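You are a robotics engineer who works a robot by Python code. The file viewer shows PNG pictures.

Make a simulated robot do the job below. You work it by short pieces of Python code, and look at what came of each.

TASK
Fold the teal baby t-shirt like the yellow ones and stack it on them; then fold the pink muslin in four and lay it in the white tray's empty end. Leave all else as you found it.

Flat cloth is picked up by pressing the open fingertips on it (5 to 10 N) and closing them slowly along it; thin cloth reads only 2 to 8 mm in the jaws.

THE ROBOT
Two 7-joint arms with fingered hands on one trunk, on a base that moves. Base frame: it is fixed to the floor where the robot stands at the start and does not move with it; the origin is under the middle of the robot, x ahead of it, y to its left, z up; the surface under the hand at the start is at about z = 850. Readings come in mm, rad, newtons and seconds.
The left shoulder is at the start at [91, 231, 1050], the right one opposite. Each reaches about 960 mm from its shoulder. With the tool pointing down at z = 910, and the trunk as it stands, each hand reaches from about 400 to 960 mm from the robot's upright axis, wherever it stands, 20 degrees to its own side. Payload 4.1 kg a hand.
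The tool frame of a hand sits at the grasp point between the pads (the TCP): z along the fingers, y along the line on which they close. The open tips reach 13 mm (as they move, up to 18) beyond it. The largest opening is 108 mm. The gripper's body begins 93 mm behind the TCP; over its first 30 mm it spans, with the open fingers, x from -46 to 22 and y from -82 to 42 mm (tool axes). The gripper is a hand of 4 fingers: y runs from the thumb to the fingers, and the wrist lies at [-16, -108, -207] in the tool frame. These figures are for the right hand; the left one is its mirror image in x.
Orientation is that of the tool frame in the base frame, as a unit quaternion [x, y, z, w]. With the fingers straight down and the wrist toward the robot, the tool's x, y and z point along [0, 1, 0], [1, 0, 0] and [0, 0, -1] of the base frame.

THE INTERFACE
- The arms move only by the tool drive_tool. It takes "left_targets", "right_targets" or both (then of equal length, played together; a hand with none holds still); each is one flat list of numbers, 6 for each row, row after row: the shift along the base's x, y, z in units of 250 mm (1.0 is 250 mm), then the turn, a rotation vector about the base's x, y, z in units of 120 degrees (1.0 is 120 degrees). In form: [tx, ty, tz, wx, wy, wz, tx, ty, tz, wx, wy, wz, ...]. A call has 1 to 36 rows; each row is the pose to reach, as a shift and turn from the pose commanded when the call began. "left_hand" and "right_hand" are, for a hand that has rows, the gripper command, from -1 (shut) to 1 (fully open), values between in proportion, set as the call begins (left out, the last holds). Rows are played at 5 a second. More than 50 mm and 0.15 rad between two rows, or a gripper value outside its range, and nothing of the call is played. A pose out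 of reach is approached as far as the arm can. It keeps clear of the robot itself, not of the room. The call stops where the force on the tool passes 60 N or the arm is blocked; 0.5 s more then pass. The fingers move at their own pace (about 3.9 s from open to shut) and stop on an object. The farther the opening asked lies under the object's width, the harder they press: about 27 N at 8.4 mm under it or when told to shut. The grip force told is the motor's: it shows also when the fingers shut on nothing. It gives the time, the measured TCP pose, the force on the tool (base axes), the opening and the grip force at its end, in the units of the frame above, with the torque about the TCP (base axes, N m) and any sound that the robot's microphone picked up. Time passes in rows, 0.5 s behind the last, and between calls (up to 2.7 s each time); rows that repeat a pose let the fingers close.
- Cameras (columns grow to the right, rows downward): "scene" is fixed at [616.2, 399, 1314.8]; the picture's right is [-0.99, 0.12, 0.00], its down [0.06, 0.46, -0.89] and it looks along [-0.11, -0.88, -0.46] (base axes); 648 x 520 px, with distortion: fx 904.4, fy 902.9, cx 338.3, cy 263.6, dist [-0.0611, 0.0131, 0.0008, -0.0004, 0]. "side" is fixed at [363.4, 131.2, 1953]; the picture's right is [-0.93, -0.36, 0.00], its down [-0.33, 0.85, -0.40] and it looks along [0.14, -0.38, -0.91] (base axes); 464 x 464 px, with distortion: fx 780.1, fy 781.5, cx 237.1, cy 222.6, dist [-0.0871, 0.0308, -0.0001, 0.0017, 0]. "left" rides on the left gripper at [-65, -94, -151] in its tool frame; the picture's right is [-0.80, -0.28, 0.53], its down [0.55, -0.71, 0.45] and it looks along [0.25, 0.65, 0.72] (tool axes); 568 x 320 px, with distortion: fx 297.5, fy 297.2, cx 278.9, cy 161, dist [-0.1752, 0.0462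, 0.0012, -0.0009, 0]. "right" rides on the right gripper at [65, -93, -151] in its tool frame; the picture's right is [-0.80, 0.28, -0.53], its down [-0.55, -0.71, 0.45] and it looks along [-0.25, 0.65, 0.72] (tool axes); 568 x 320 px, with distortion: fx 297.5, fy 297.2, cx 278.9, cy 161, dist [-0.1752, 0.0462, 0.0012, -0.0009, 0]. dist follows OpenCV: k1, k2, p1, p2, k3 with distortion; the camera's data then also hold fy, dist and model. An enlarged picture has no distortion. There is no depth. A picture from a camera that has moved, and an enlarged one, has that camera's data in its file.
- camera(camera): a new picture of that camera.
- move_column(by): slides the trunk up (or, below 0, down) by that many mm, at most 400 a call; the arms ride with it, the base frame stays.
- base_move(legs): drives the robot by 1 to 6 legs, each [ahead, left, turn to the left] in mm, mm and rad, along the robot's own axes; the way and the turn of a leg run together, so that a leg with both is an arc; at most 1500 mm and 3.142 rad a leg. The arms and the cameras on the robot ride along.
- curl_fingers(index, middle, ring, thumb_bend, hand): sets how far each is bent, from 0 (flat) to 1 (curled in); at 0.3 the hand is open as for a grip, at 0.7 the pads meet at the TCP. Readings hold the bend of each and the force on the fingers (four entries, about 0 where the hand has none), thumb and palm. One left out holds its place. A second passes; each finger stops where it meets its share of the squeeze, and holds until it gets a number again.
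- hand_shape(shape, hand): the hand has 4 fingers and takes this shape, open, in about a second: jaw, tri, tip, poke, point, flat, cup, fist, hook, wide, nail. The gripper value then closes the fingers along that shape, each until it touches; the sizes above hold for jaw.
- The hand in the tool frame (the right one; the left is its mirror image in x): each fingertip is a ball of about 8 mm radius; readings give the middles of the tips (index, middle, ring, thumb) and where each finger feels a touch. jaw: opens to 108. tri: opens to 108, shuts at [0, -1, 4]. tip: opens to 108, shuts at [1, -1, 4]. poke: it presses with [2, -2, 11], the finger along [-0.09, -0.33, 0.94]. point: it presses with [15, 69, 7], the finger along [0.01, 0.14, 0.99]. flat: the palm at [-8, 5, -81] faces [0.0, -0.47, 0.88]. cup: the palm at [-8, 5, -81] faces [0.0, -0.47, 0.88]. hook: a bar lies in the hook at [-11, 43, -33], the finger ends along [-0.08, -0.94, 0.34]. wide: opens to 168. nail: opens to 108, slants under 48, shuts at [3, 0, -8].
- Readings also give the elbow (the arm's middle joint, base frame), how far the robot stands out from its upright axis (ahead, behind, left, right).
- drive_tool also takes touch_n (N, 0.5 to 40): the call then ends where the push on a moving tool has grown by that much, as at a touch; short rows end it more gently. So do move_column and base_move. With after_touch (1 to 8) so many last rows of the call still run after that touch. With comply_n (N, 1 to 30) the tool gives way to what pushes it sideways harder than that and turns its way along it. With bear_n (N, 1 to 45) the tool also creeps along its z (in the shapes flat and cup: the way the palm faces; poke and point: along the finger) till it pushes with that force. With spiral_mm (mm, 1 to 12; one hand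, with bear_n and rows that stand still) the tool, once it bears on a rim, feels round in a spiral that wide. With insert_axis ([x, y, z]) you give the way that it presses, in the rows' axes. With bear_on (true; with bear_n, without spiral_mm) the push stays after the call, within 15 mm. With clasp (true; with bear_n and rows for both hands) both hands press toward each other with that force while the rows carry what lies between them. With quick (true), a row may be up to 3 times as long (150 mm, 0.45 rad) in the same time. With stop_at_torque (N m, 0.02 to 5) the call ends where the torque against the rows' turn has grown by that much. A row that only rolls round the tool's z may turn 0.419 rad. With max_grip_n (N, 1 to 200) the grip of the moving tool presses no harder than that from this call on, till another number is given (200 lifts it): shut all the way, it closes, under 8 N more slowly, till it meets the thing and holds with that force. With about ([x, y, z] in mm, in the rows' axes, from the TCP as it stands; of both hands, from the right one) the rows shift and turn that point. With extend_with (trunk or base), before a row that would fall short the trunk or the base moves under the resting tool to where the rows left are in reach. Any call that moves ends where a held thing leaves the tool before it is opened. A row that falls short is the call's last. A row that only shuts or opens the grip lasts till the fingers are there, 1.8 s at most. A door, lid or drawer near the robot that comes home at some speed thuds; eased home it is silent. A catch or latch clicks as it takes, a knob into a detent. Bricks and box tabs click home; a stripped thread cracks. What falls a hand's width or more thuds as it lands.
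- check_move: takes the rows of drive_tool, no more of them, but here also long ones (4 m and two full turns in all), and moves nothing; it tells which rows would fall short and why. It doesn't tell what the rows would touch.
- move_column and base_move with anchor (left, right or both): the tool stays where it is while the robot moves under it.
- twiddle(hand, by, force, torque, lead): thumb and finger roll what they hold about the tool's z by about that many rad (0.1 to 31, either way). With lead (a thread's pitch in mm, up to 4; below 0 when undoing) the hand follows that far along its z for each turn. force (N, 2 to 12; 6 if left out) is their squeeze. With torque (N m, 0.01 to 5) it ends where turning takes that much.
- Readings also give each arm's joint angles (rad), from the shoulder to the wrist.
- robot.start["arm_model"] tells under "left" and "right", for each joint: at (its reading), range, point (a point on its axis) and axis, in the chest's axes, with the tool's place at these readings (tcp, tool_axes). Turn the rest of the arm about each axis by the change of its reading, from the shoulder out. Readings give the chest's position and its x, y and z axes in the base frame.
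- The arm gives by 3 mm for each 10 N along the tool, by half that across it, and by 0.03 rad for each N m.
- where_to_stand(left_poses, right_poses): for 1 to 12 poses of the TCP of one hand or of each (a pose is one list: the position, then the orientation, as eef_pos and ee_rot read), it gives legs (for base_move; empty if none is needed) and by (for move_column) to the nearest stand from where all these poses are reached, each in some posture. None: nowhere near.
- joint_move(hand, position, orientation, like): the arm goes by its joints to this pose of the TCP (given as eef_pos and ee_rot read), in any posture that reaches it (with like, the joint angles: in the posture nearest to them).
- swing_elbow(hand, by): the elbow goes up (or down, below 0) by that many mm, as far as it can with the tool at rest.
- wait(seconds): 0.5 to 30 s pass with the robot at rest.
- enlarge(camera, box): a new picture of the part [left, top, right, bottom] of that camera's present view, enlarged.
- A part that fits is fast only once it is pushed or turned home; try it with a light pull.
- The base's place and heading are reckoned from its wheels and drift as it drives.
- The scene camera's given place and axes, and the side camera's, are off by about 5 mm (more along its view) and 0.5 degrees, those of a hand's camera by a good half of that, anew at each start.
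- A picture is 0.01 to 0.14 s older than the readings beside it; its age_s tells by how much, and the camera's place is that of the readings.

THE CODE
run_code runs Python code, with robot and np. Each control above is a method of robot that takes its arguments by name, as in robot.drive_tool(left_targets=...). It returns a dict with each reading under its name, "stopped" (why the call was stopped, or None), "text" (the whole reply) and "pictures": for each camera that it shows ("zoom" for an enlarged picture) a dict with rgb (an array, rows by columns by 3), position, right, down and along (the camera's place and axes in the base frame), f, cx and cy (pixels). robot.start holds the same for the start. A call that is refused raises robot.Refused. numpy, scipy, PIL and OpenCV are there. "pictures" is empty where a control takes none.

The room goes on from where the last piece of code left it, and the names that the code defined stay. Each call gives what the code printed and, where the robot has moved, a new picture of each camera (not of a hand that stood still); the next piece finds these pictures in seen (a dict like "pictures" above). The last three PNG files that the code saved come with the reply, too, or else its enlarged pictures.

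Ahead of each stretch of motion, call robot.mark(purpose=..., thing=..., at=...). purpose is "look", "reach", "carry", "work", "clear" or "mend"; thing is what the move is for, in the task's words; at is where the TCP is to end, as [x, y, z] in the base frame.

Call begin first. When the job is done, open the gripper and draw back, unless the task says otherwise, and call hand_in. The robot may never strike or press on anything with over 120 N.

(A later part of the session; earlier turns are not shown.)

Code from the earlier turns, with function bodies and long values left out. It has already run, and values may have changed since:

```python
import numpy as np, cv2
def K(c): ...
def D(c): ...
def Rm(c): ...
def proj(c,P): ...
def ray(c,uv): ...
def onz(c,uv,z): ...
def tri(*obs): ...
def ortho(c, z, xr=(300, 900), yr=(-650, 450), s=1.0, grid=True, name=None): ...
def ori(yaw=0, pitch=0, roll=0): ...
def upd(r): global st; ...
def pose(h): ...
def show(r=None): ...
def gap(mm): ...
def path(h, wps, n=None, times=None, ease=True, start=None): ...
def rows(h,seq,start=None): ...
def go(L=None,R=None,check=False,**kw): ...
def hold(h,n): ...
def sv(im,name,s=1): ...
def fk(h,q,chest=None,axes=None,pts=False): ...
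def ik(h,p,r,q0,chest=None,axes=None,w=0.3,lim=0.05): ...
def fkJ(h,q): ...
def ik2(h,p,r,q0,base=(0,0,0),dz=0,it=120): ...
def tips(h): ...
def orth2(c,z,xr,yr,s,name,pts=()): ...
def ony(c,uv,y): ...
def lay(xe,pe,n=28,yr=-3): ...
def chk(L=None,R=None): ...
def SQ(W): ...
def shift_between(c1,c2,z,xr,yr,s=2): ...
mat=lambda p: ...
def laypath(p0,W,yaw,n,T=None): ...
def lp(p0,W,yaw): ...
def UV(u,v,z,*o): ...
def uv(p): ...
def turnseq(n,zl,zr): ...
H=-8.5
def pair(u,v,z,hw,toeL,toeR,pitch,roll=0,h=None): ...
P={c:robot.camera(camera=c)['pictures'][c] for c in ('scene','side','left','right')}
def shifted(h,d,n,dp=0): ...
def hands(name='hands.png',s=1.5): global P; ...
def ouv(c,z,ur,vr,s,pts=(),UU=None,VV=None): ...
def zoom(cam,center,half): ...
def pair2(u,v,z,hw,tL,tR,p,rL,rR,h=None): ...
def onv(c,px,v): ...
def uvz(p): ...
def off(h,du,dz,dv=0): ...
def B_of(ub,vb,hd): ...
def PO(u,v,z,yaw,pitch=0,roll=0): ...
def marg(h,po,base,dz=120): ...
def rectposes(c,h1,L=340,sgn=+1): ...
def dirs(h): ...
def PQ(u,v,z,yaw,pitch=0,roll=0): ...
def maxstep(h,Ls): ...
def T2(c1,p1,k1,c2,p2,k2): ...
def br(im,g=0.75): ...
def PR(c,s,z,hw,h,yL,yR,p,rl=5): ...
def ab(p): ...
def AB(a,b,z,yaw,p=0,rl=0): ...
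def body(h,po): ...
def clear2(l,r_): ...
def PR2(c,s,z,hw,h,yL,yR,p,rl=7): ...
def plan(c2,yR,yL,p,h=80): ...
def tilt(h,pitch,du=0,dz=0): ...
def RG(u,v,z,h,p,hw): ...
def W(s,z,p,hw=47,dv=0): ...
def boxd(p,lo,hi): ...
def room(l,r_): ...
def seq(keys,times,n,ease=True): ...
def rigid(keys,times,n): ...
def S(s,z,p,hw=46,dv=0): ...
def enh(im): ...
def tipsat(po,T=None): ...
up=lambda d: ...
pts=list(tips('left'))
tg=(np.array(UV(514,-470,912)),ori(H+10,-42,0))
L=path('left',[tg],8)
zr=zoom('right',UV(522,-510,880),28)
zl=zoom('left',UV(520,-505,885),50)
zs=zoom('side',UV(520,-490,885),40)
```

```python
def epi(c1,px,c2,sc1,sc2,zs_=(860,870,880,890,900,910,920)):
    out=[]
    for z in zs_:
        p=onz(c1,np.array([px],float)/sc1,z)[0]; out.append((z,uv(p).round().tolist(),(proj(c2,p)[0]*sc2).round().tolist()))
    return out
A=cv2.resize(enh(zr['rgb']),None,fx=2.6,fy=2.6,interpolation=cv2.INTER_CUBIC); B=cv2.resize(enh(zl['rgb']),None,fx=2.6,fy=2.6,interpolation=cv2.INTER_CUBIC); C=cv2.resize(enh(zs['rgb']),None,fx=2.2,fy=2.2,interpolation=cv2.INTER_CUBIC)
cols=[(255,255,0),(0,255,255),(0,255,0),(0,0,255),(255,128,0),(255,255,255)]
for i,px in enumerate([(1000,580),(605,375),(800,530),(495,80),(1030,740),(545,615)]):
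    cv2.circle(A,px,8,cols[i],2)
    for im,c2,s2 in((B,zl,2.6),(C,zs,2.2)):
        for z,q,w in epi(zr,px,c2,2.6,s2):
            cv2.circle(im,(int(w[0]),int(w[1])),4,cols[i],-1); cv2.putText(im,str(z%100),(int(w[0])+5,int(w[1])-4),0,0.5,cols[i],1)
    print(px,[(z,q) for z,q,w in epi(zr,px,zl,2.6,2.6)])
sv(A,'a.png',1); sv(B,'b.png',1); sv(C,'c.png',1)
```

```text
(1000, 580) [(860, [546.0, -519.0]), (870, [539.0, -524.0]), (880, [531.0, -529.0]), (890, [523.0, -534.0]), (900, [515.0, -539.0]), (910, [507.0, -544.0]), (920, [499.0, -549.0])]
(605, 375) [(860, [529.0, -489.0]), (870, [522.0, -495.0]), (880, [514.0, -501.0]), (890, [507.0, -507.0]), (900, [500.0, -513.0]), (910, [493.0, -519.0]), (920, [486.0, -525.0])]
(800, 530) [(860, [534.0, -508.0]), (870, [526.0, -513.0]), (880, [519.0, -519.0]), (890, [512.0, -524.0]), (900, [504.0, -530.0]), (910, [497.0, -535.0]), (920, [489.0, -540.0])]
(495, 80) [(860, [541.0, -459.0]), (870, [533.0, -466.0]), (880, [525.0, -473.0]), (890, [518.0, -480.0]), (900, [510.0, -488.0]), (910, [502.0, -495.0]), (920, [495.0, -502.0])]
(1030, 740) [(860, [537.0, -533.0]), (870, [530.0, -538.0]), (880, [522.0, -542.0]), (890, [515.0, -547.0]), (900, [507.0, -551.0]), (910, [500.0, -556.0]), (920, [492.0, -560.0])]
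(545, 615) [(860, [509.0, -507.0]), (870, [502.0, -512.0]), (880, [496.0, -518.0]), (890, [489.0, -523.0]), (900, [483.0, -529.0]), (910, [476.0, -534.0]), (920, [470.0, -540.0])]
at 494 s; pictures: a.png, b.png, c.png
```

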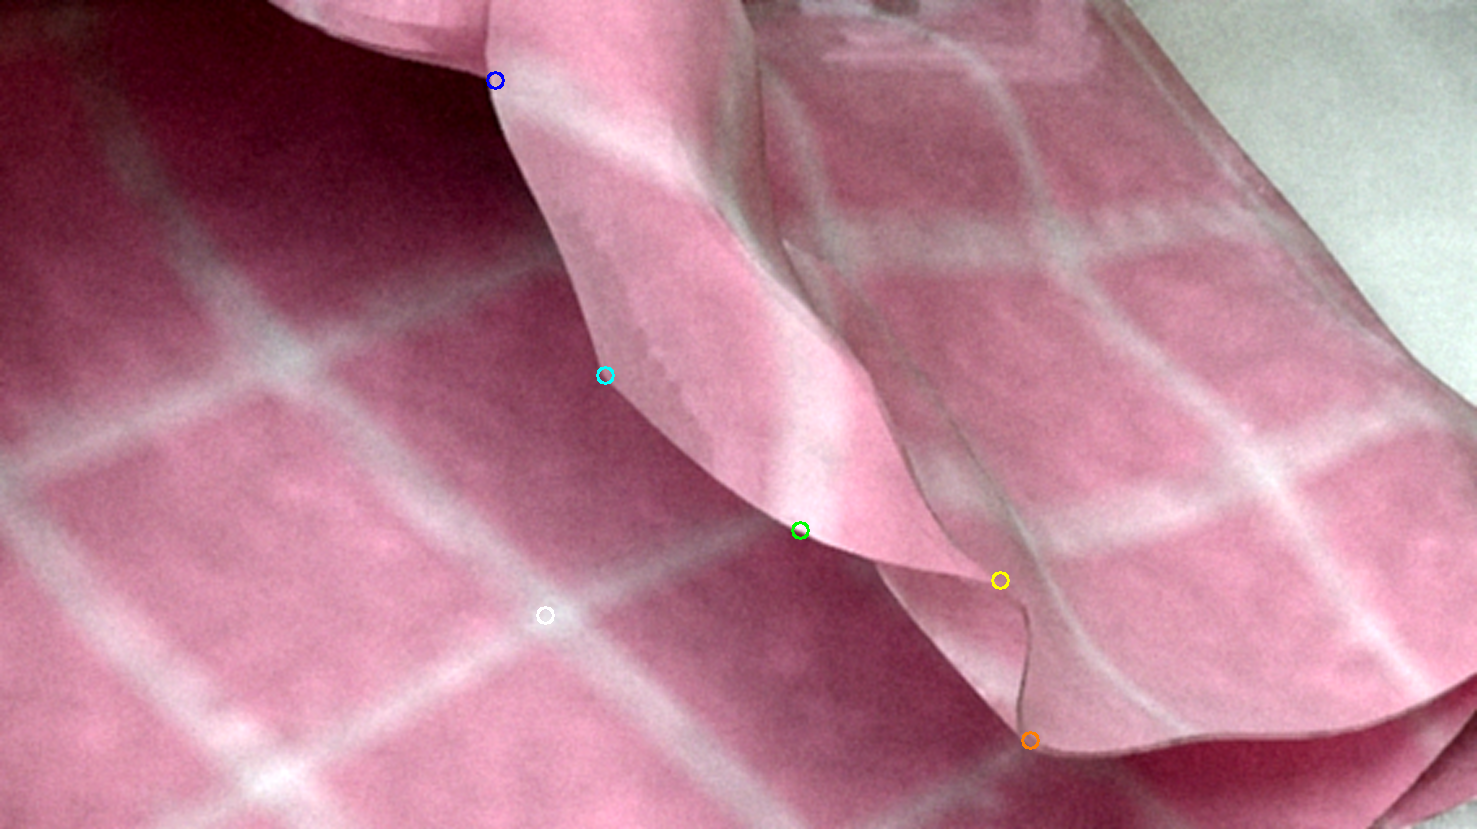

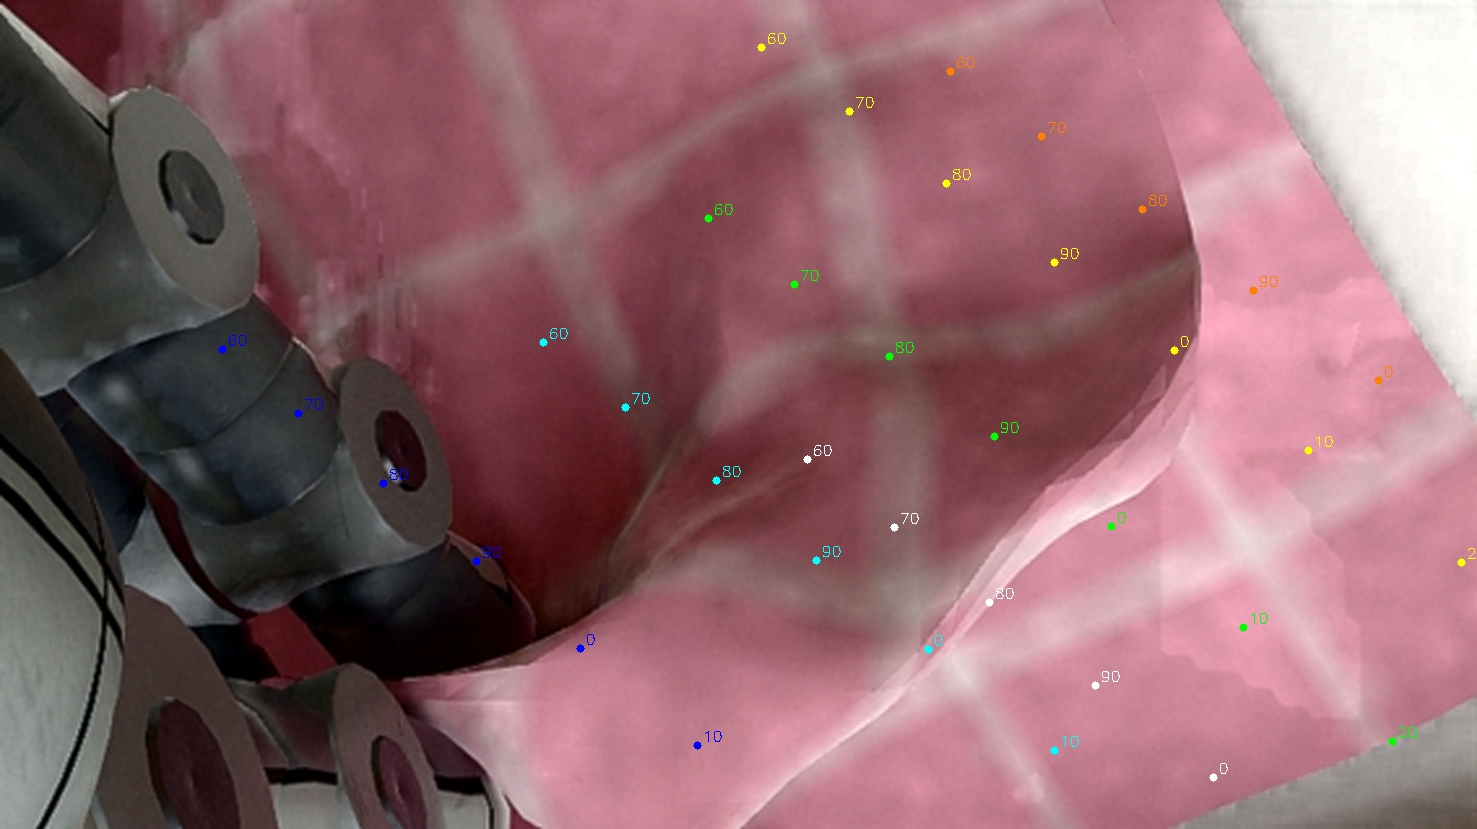

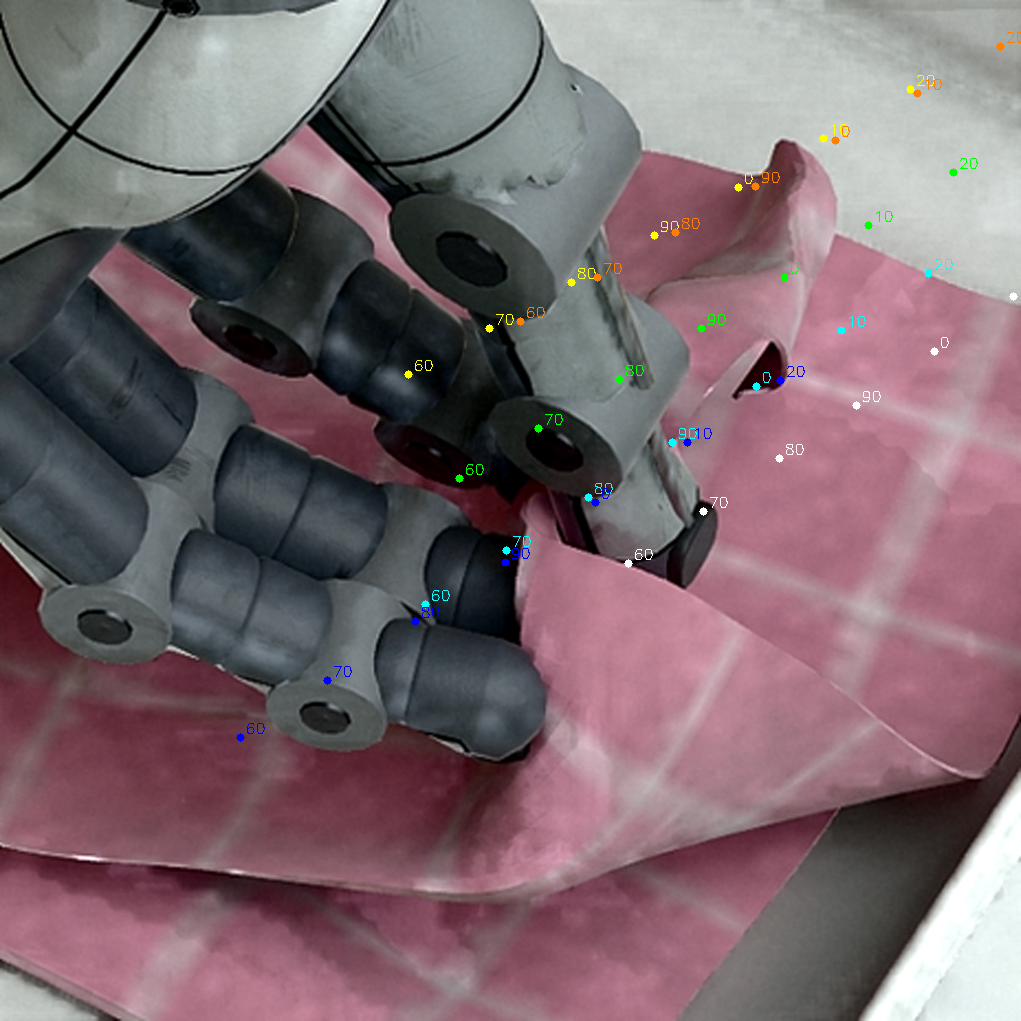

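```python
tg=(np.array(UV(507,-477,886)),ori(H+6,-36,10))
L=path('left',[tg],6)
print(chk(L,None),room(tg,pose('right')),maxstep('left',L),round(clear2(tg,pose('right'))))
if chk(L,None).startswith('every row'):
    robot.mark(purpose='mend',thing="pink muslin (top layer's curled corner)",at=[float(x) for x in tg[0]])
    go(L,None)
    hands()
    zr=zoom('right',UV(520,-495,868),48); zl=zoom('left',UV(515,-505,870),70)
    sv(np.hstack([enh(zl['rgb']),enh(zr['rgb'])]),'z1.png',1.6)
    sv(np.hstack([br(zoom('scene',UV(530,-490,875),70)['rgb'],0.8)[:464],enh(zoom('side',UV(520,-490,870),45)['rgb'])]),'z2.png',1.6)
    print([uvz(t).tolist() for t in tips('left')])
```

```text
every row is in reach {'stack': 76, 'shelf': 128, 'divider': 57, 'nrim': 31, 'lrim': 79, 'rrim': 103} (np.float64(6.0), 0.053) 73
stopped: None t 495.4
left [430.4, -547.8, 885.9] F [0.3, 0.9, -1.1] gap 0.0 grip 9.0 ff [0.0, 0.0, 0.0, 0.1, 0.0, 0.1] q [ 1.8   0.14 -1.69  1.14 -1.27  1.37 -1.84]
right [334.8, -742.8, 984.3] F [-1.9, 1.1, -0.5] gap 39.3 grip 0.0 ff [0.0, 0.0, 0.1, 0.1, 0.1, 0.1] q [-0.29  1.5   0.48  2.17 -1.58  1.13 -3.  ]
[[507.3, -486.6, 877.9], [505.6, -467.9, 881.7], [506.8, -451.2, 890.1], [497.3, -478.9, 888.1]]
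at 496 s; pictures: scene, left, side, hands.png, z1.png, z2.png
```

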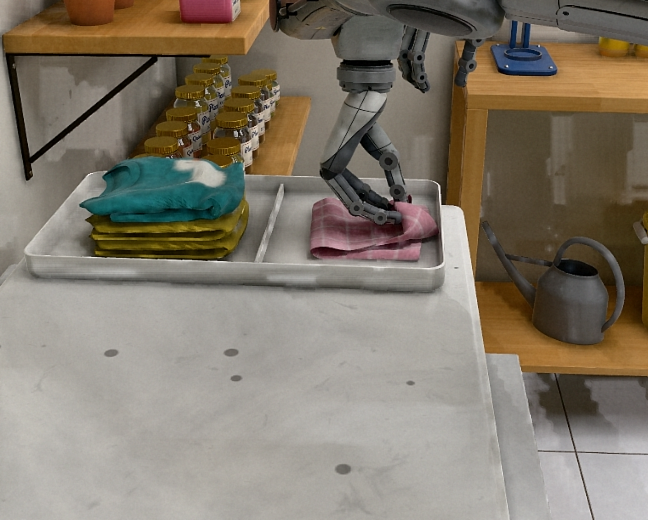

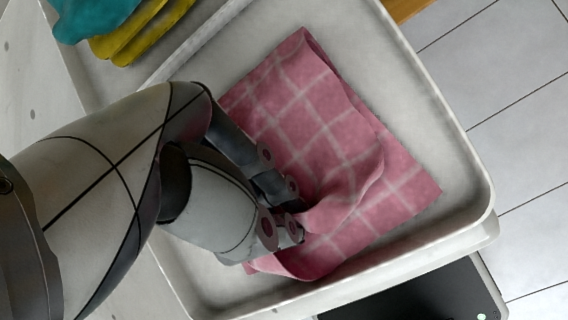

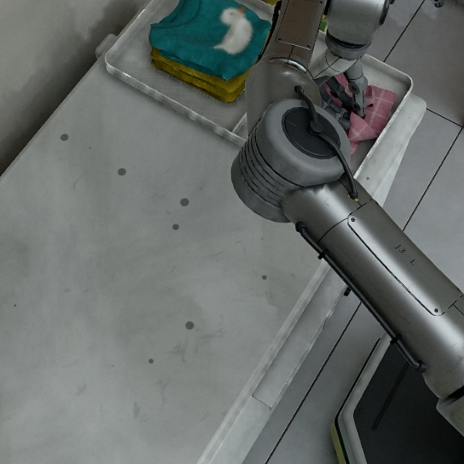

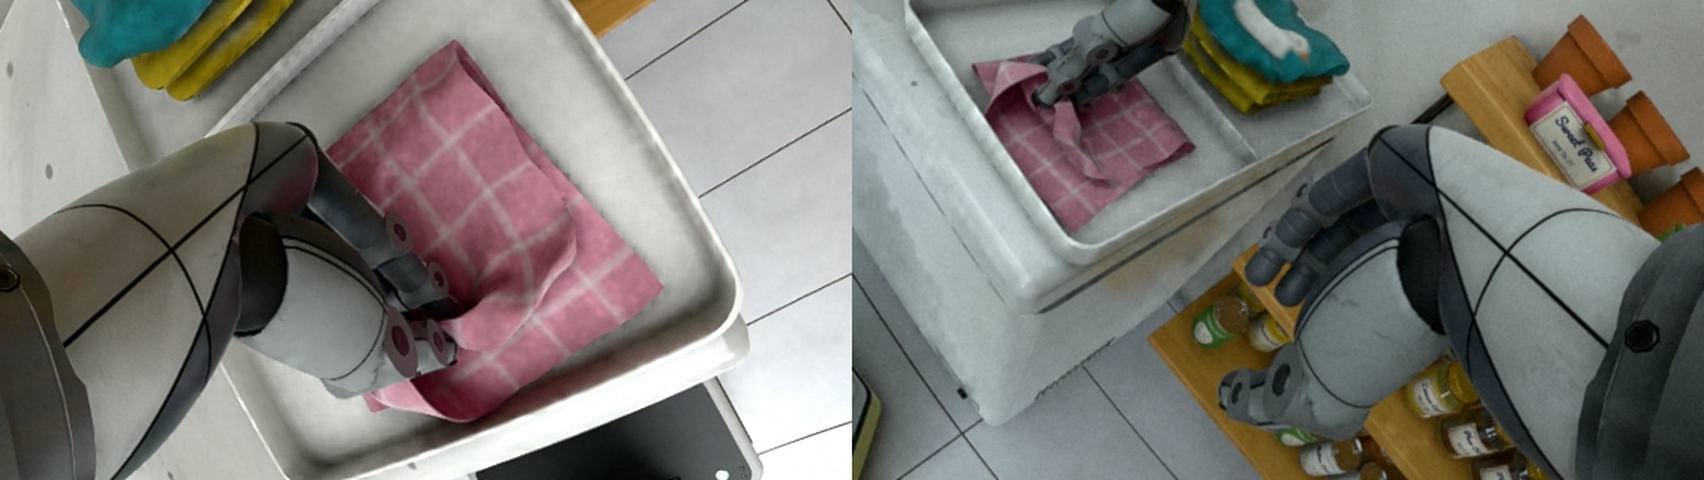

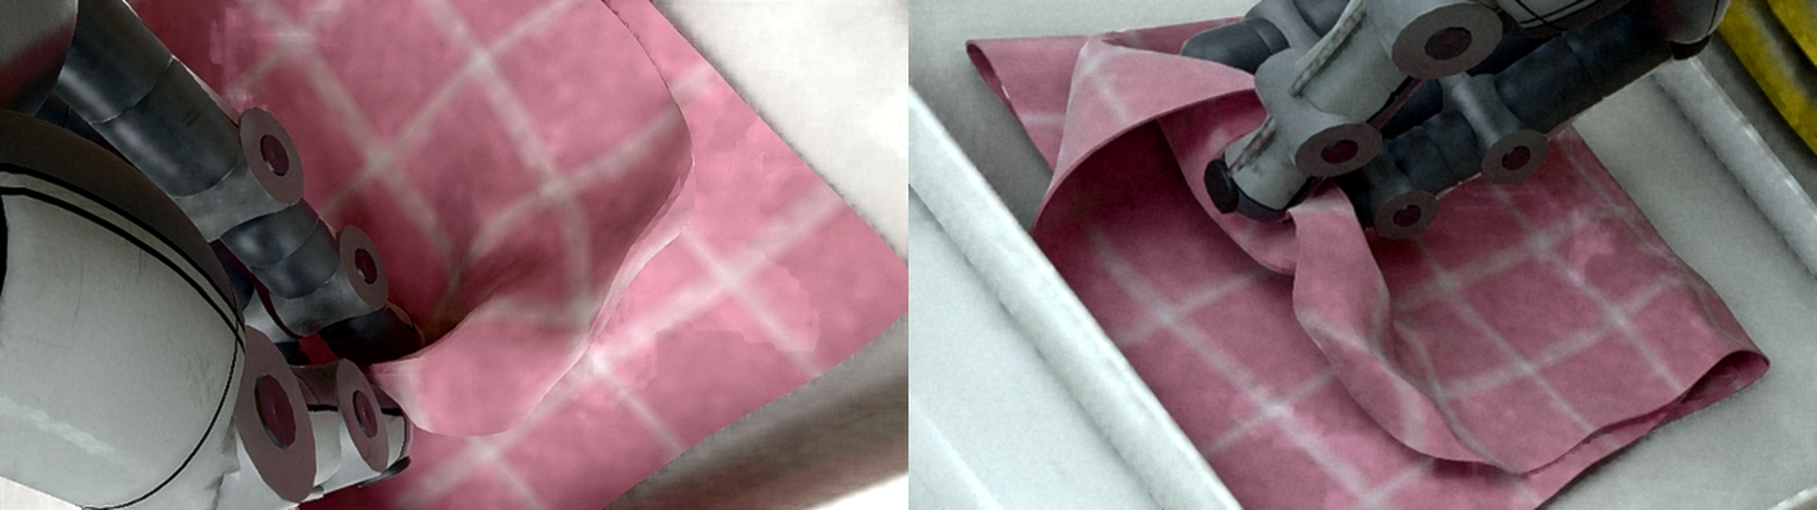

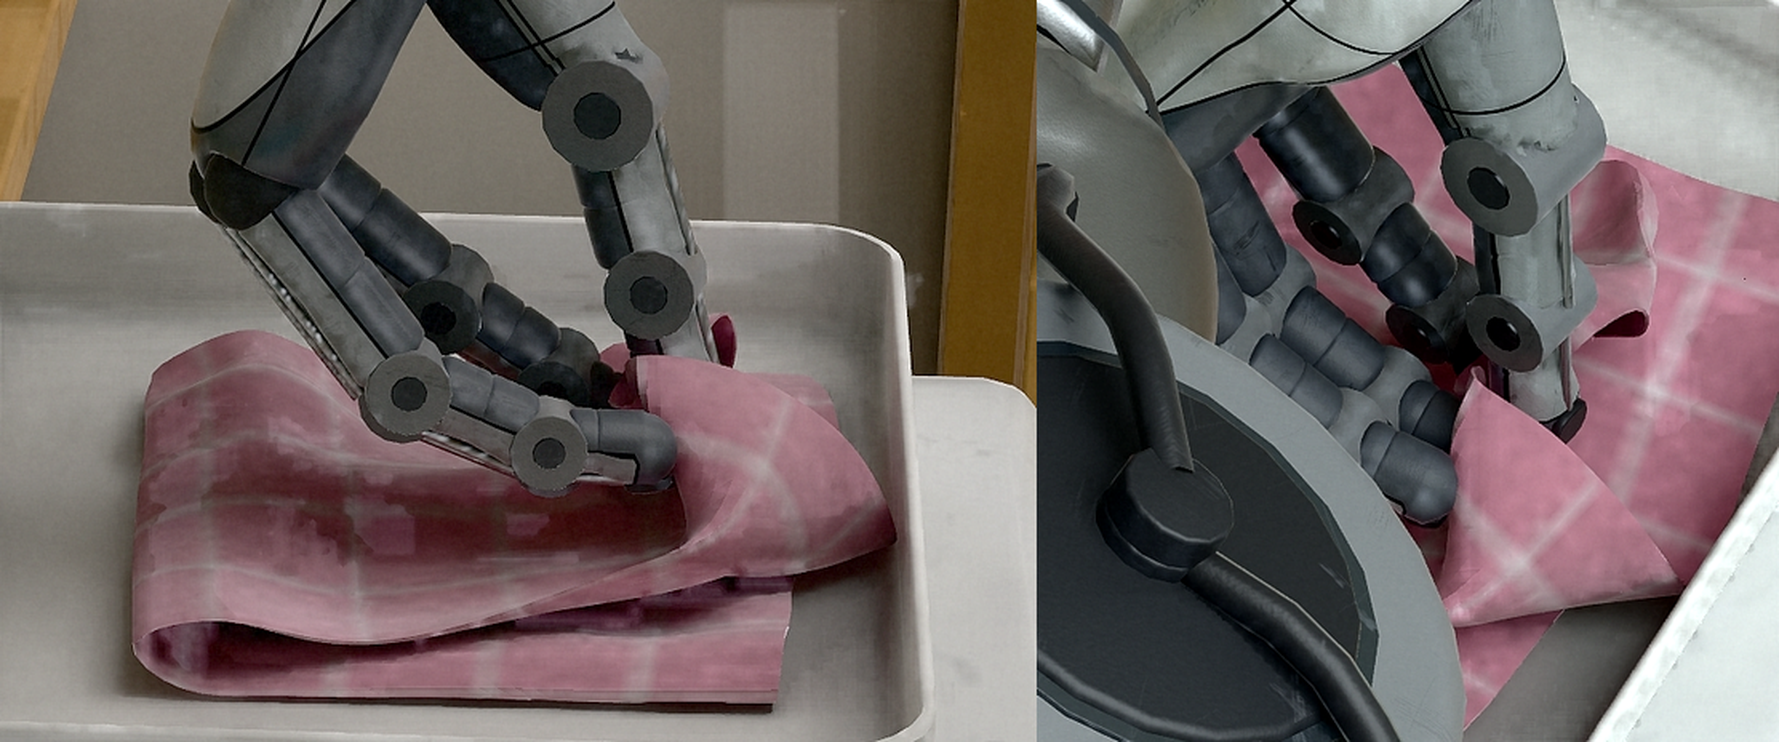

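```python
zr=zoom('right',UV(500,-485,872),36); zs=zoom('side',UV(500,-480,872),32); zl=zoom('left',UV(490,-480,870),75)
A=cv2.resize(enh(zr['rgb']),None,fx=2.6,fy=2.6,interpolation=cv2.INTER_CUBIC); C=cv2.resize(enh(zs['rgb']),None,fx=2.2,fy=2.2,interpolation=cv2.INTER_CUBIC)
sv(A,'a.png',1); sv(C,'c.png',1)
pts=list(tips('left'))
sv(np.hstack([ouv(P['left'],858,(440,660),(-600,-380),3,pts),ouv(zoom('right',UV(540,-480,860),70),858,(440,660),(-600,-380),3,pts)]),'o.png',1)
```

```text
at 496 s; pictures: a.png, c.png, o.png
```

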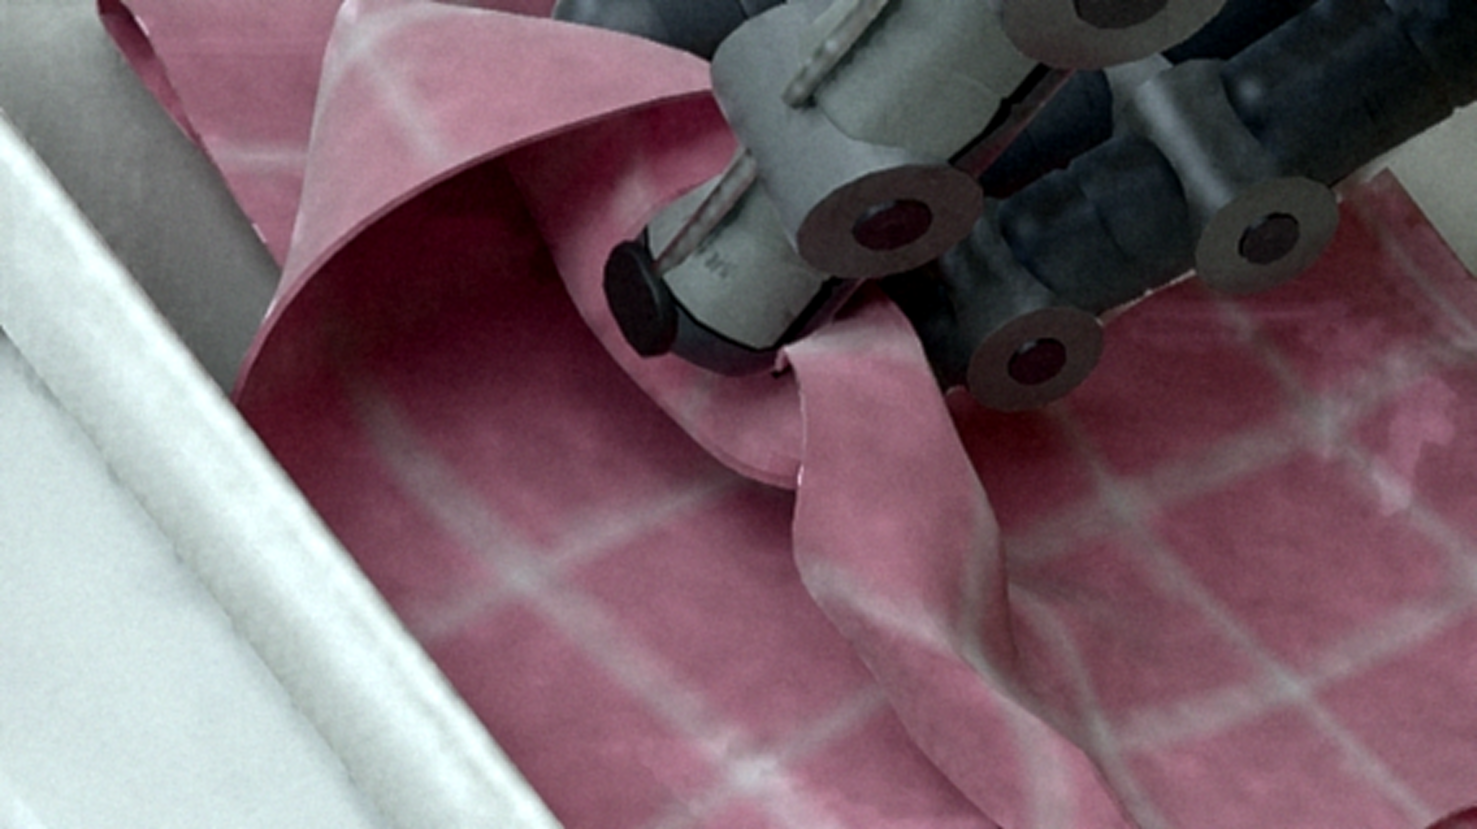

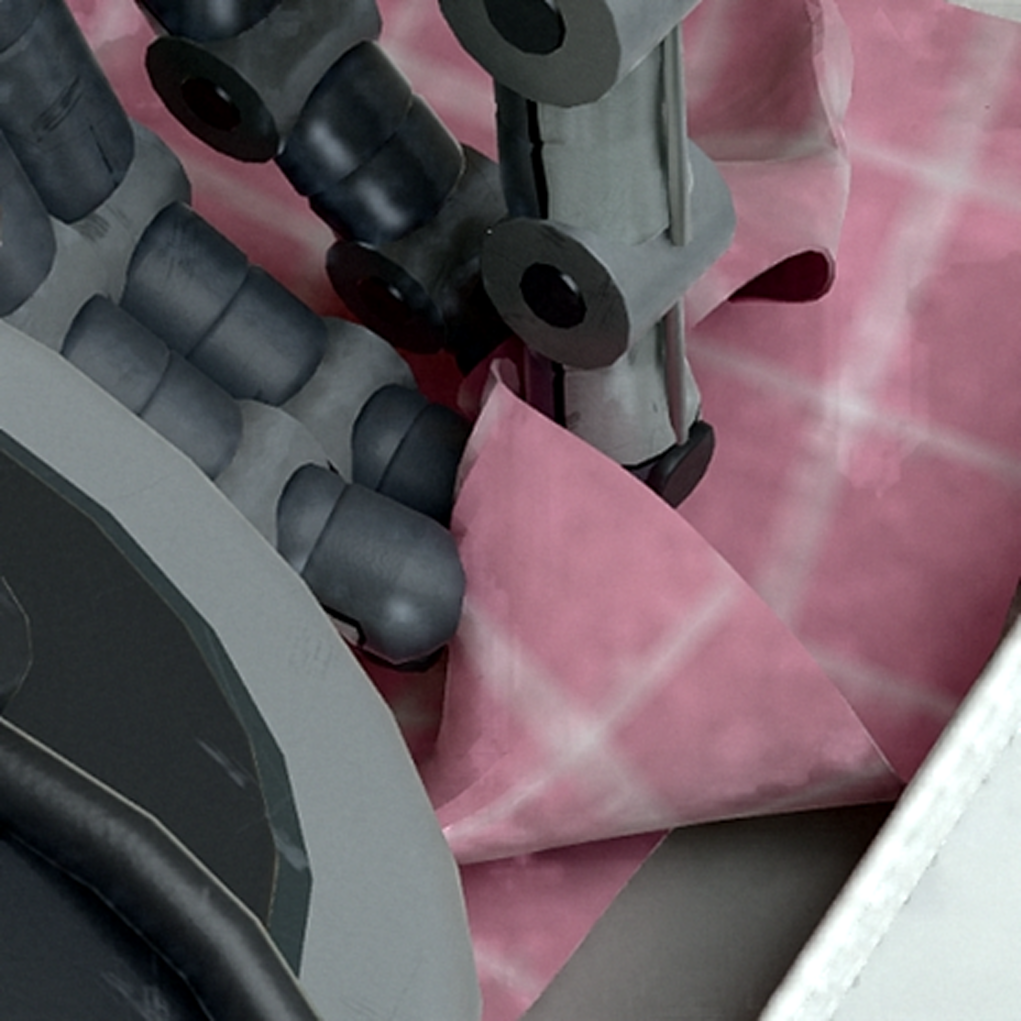

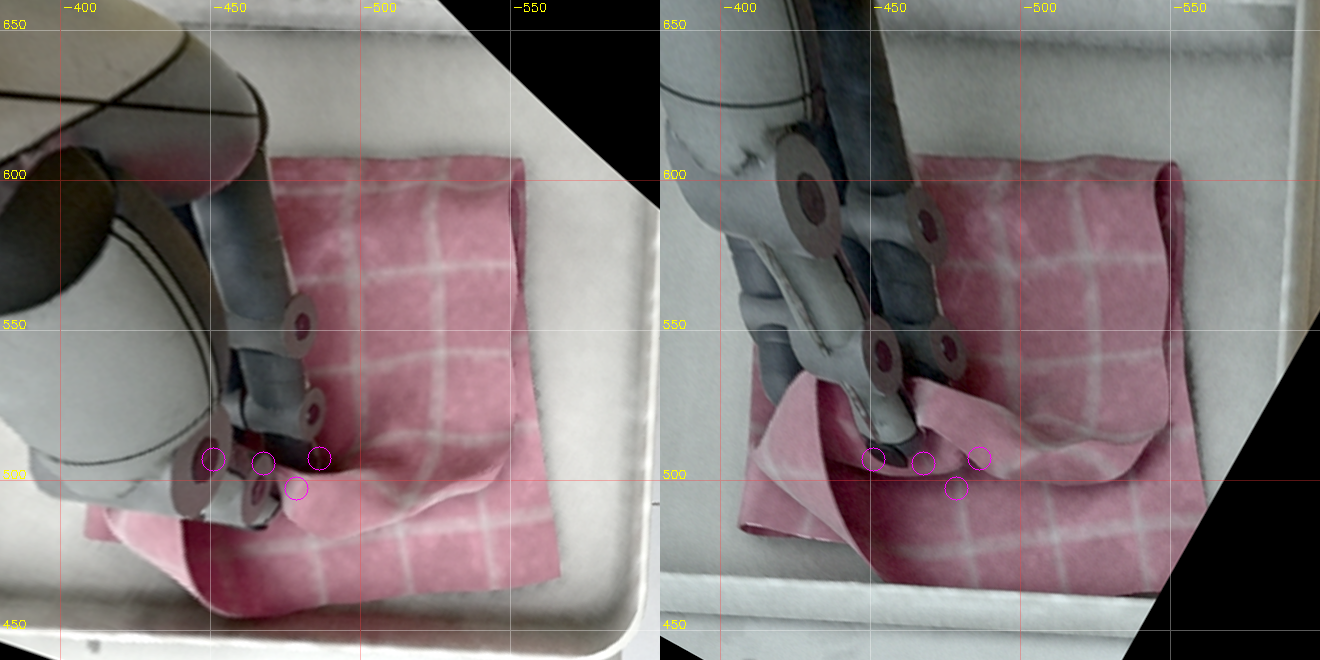

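```python
tg=(np.array(UV(534,-471,882)),ori(H+6,-38,4))
L=path('left',[tg],6)
print(chk(L,None),room(tg,pose('right')),maxstep('left',L))
if chk(L,None).startswith('every row'):
    robot.mark(purpose='mend',thing="pink muslin (top layer's curled corner)",at=[float(x) for x in tg[0]])
    go(L,None)
    hands()
    zr=zoom('right',UV(520,-495,868),48); zl=zoom('left',UV(515,-505,870),70)
    sv(np.hstack([enh(zl['rgb']),enh(zr['rgb'])]),'z1.png',1.6)
    sv(np.hstack([br(zoom('scene',UV(530,-490,875),70)['rgb'],0.8)[:464],enh(zoom('side',UV(520,-490,870),45)['rgb'])]),'z2.png',1.6)
    pts=list(tips('left'))
    sv(np.hstack([ouv(P['left'],858,(440,660),(-600,-380),3,pts),ouv(zoom('right',UV(540,-480,860),70),858,(440,660),(-600,-380),3,pts)]),'o.png',1)
    print([uvz(t).tolist() for t in tips('left')])
```

```text
every row is in reach {'stack': 49, 'shelf': 116, 'divider': 30, 'nrim': 57, 'lrim': 66, 'rrim': 111} (np.float64(5.9), 0.024)
stopped: None t 497.2
left [458.7, -545.0, 881.7] F [0.9, 1.3, 0.3] gap 0.0 grip 8.7 ff [0.1, 0.0, 0.1, 0.0, 0.0, 0.0] q [ 1.74  0.2  -1.67  1.12 -1.26  1.32 -1.87]
right [334.8, -742.9, 984.3] F [-1.3, 0.8, -0.6] gap 39.3 grip 0.1 ff [0.1, 0.1, 0.0, 0.0, 0.1, 0.0] q [-0.29  1.5   0.48  2.17 -1.58  1.13 -3.  ]
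[[535.2, -480.3, 874.4], [532.4, -461.4, 876.7], [532.9, -444.0, 883.5], [525.0, -472.3, 884.3]]
at 497 s; pictures: scene, left, side, z1.png, z2.png, o.png
```

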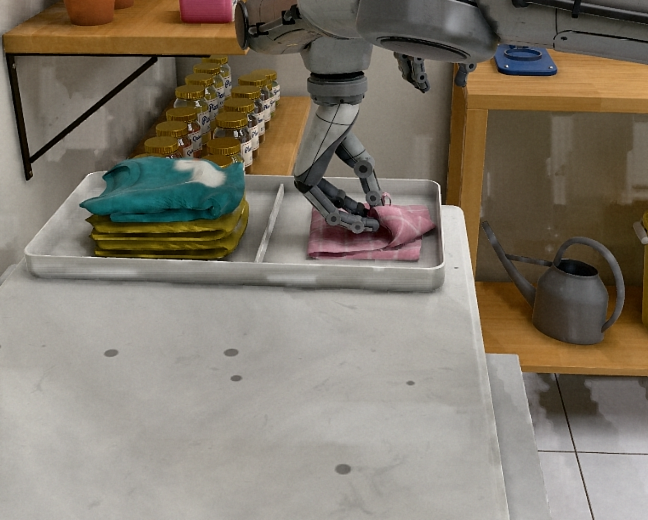

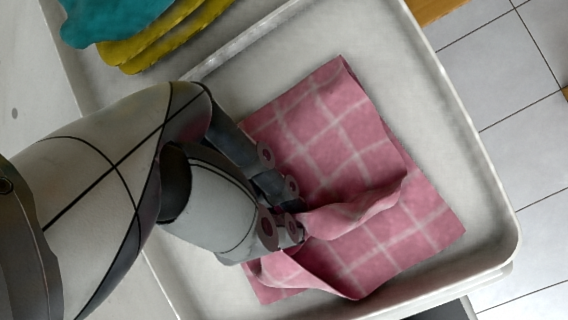

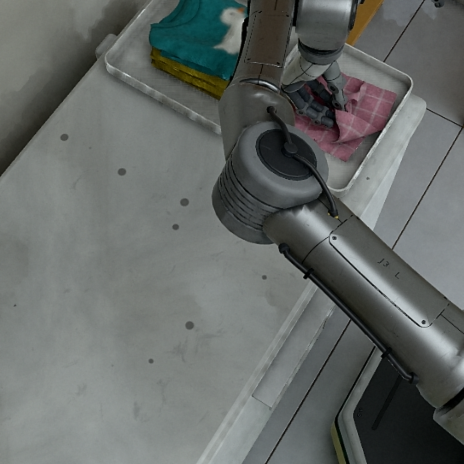

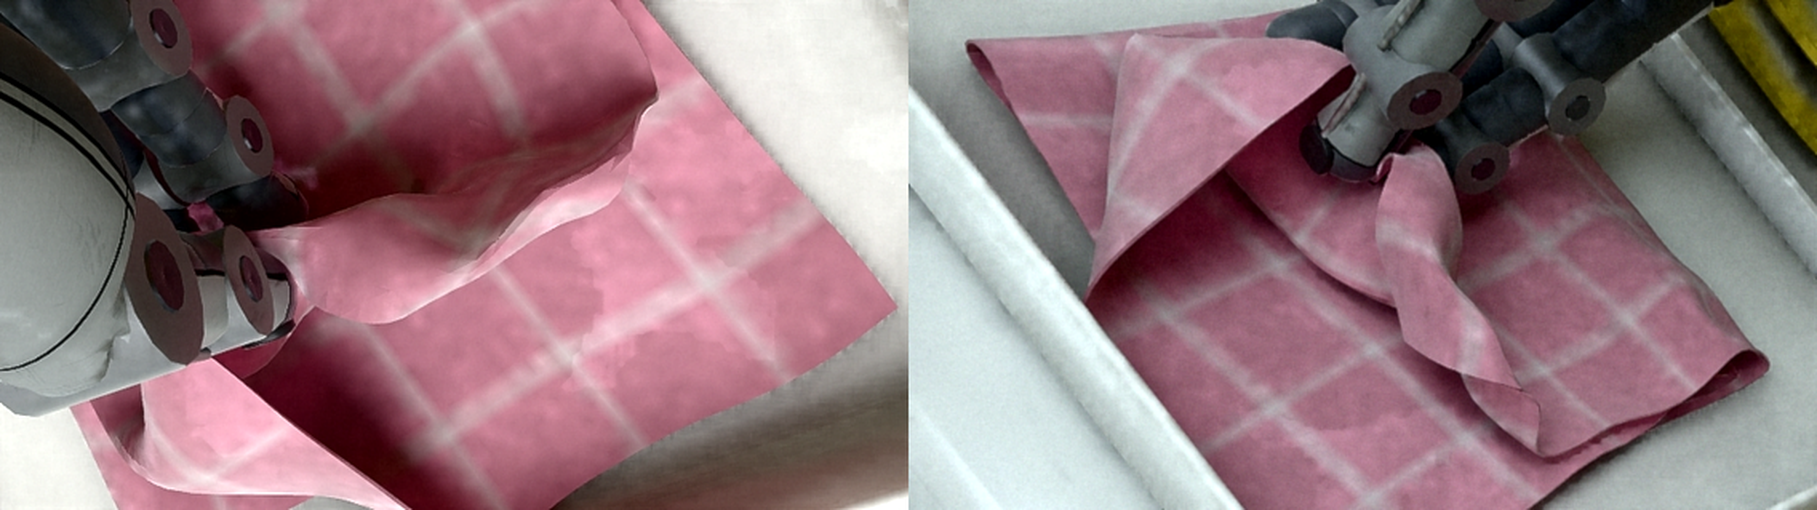

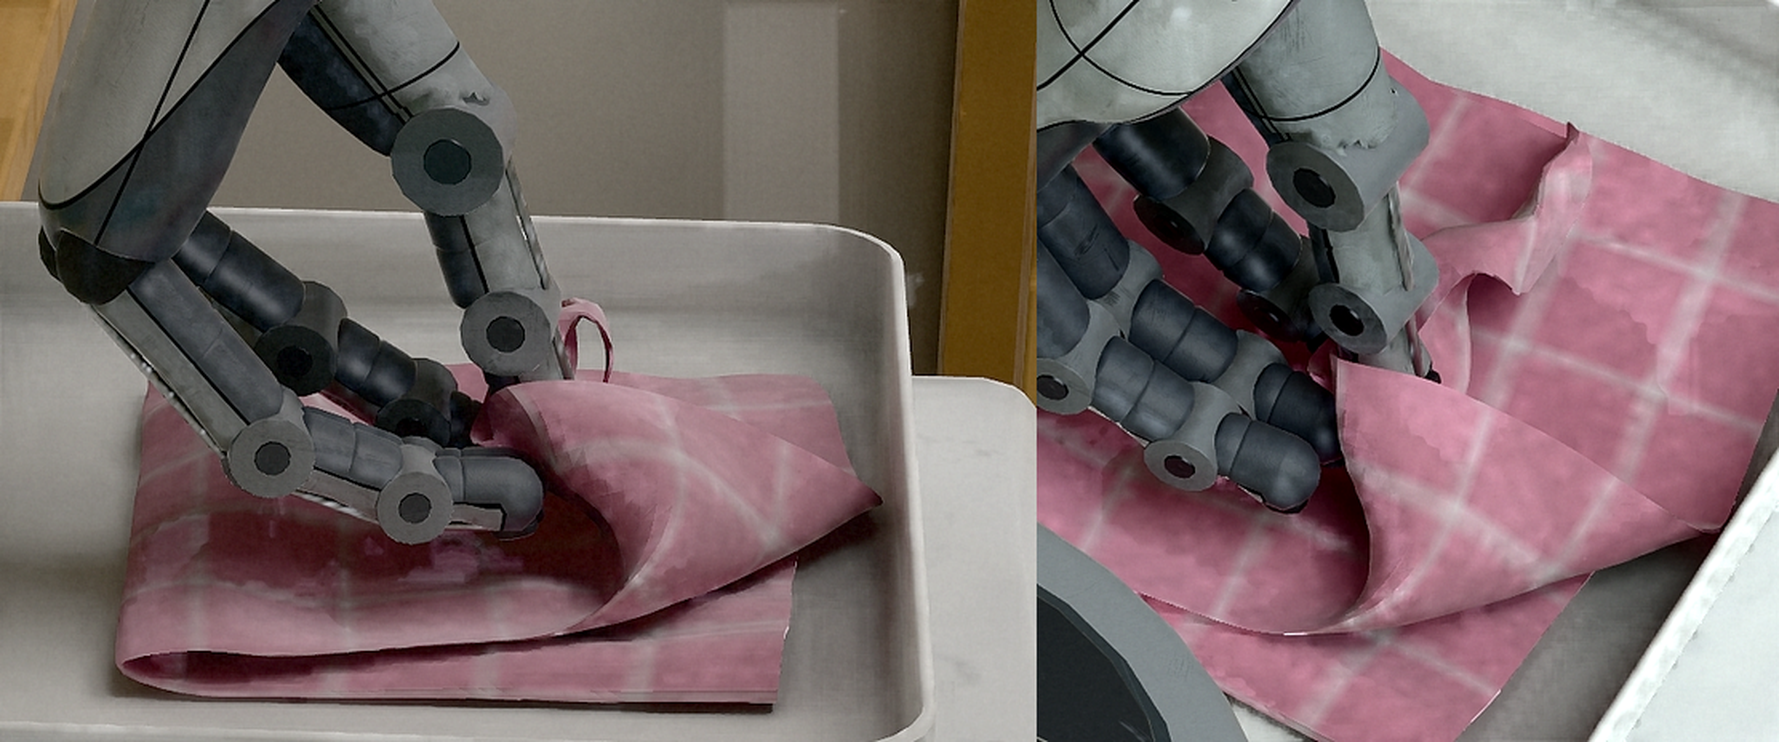

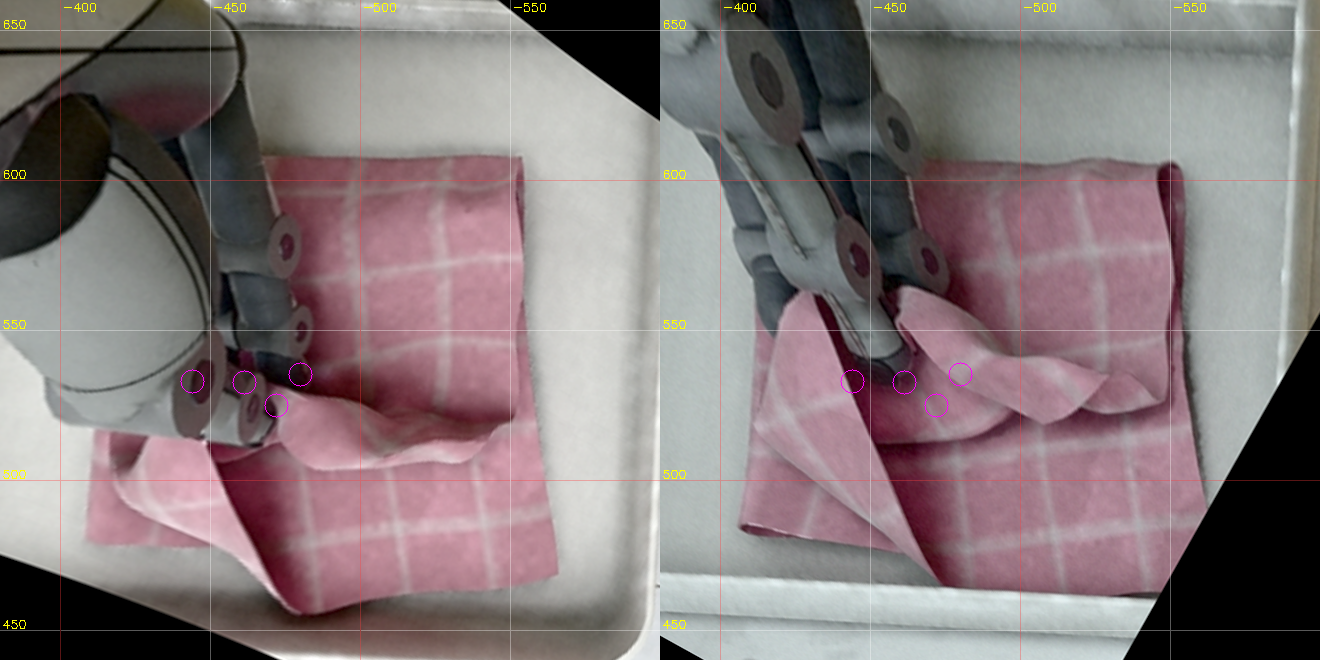

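```python
tg=(np.array(UV(519,-464,914)),ori(H+8,-42,-12))
L=path('left',[tg],6)
print(chk(L,None),room(tg,pose('right')),maxstep('left',L))
def look3():
    global zr,zl
    hands()
    zr=zoom('right',UV(520,-495,872),48); zl=zoom('left',UV(515,-505,872),70)
    sv(np.hstack([enh(zl['rgb']),enh(zr['rgb'])]),'z1.png',1.6)
    sv(np.hstack([br(zoom('scene',UV(530,-490,875),70)['rgb'],0.8)[:464],enh(zoom('side',UV(520,-490,870),45)['rgb'])]),'z2.png',1.6)
    pts=list(tips('left'))
    sv(np.hstack([ouv(P['left'],858,(440,660),(-600,-380),3,pts),ouv(zoom('right',UV(540,-480,860),70),858,(440,660),(-600,-380),3,pts)]),'o.png',1)
    print([uvz(t).tolist() for t in tips('left')])
if chk(L,None).startswith('every row'):
    robot.mark(purpose='mend',thing="pink muslin (top layer's curled corner)",at=[float(x) for x in tg[0]])
    go(L,None)
    look3()
```

```text
every row is in reach {'stack': 69, 'shelf': 147, 'divider': 56, 'nrim': 53, 'lrim': 58, 'rrim': 112} (np.float64(7.6), 0.066)
stopped: None t 499.0
left [443.9, -535.3, 914.9] F [0.9, 0.0, -2.0] gap 0.0 grip 9.1 ff [0.1, 0.0, 0.0, 0.1, 0.1, 0.0] q [ 1.71  0.4  -1.61  1.38 -1.23  1.13 -1.62]
right [334.9, -742.9, 984.4] F [-1.3, 0.1, -0.4] gap 39.3 grip 0.1 ff [0.0, 0.1, 0.1, 0.1, 0.0, 0.0] q [-0.29  1.5   0.49  2.17 -1.58  1.13 -3.  ]
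[[520.9, -473.9, 909.7], [514.2, -456.0, 908.1], [511.0, -437.8, 910.9], [509.5, -466.2, 918.3]]
at 499 s; pictures: scene, left, side, z1.png, z2.png, o.png
```

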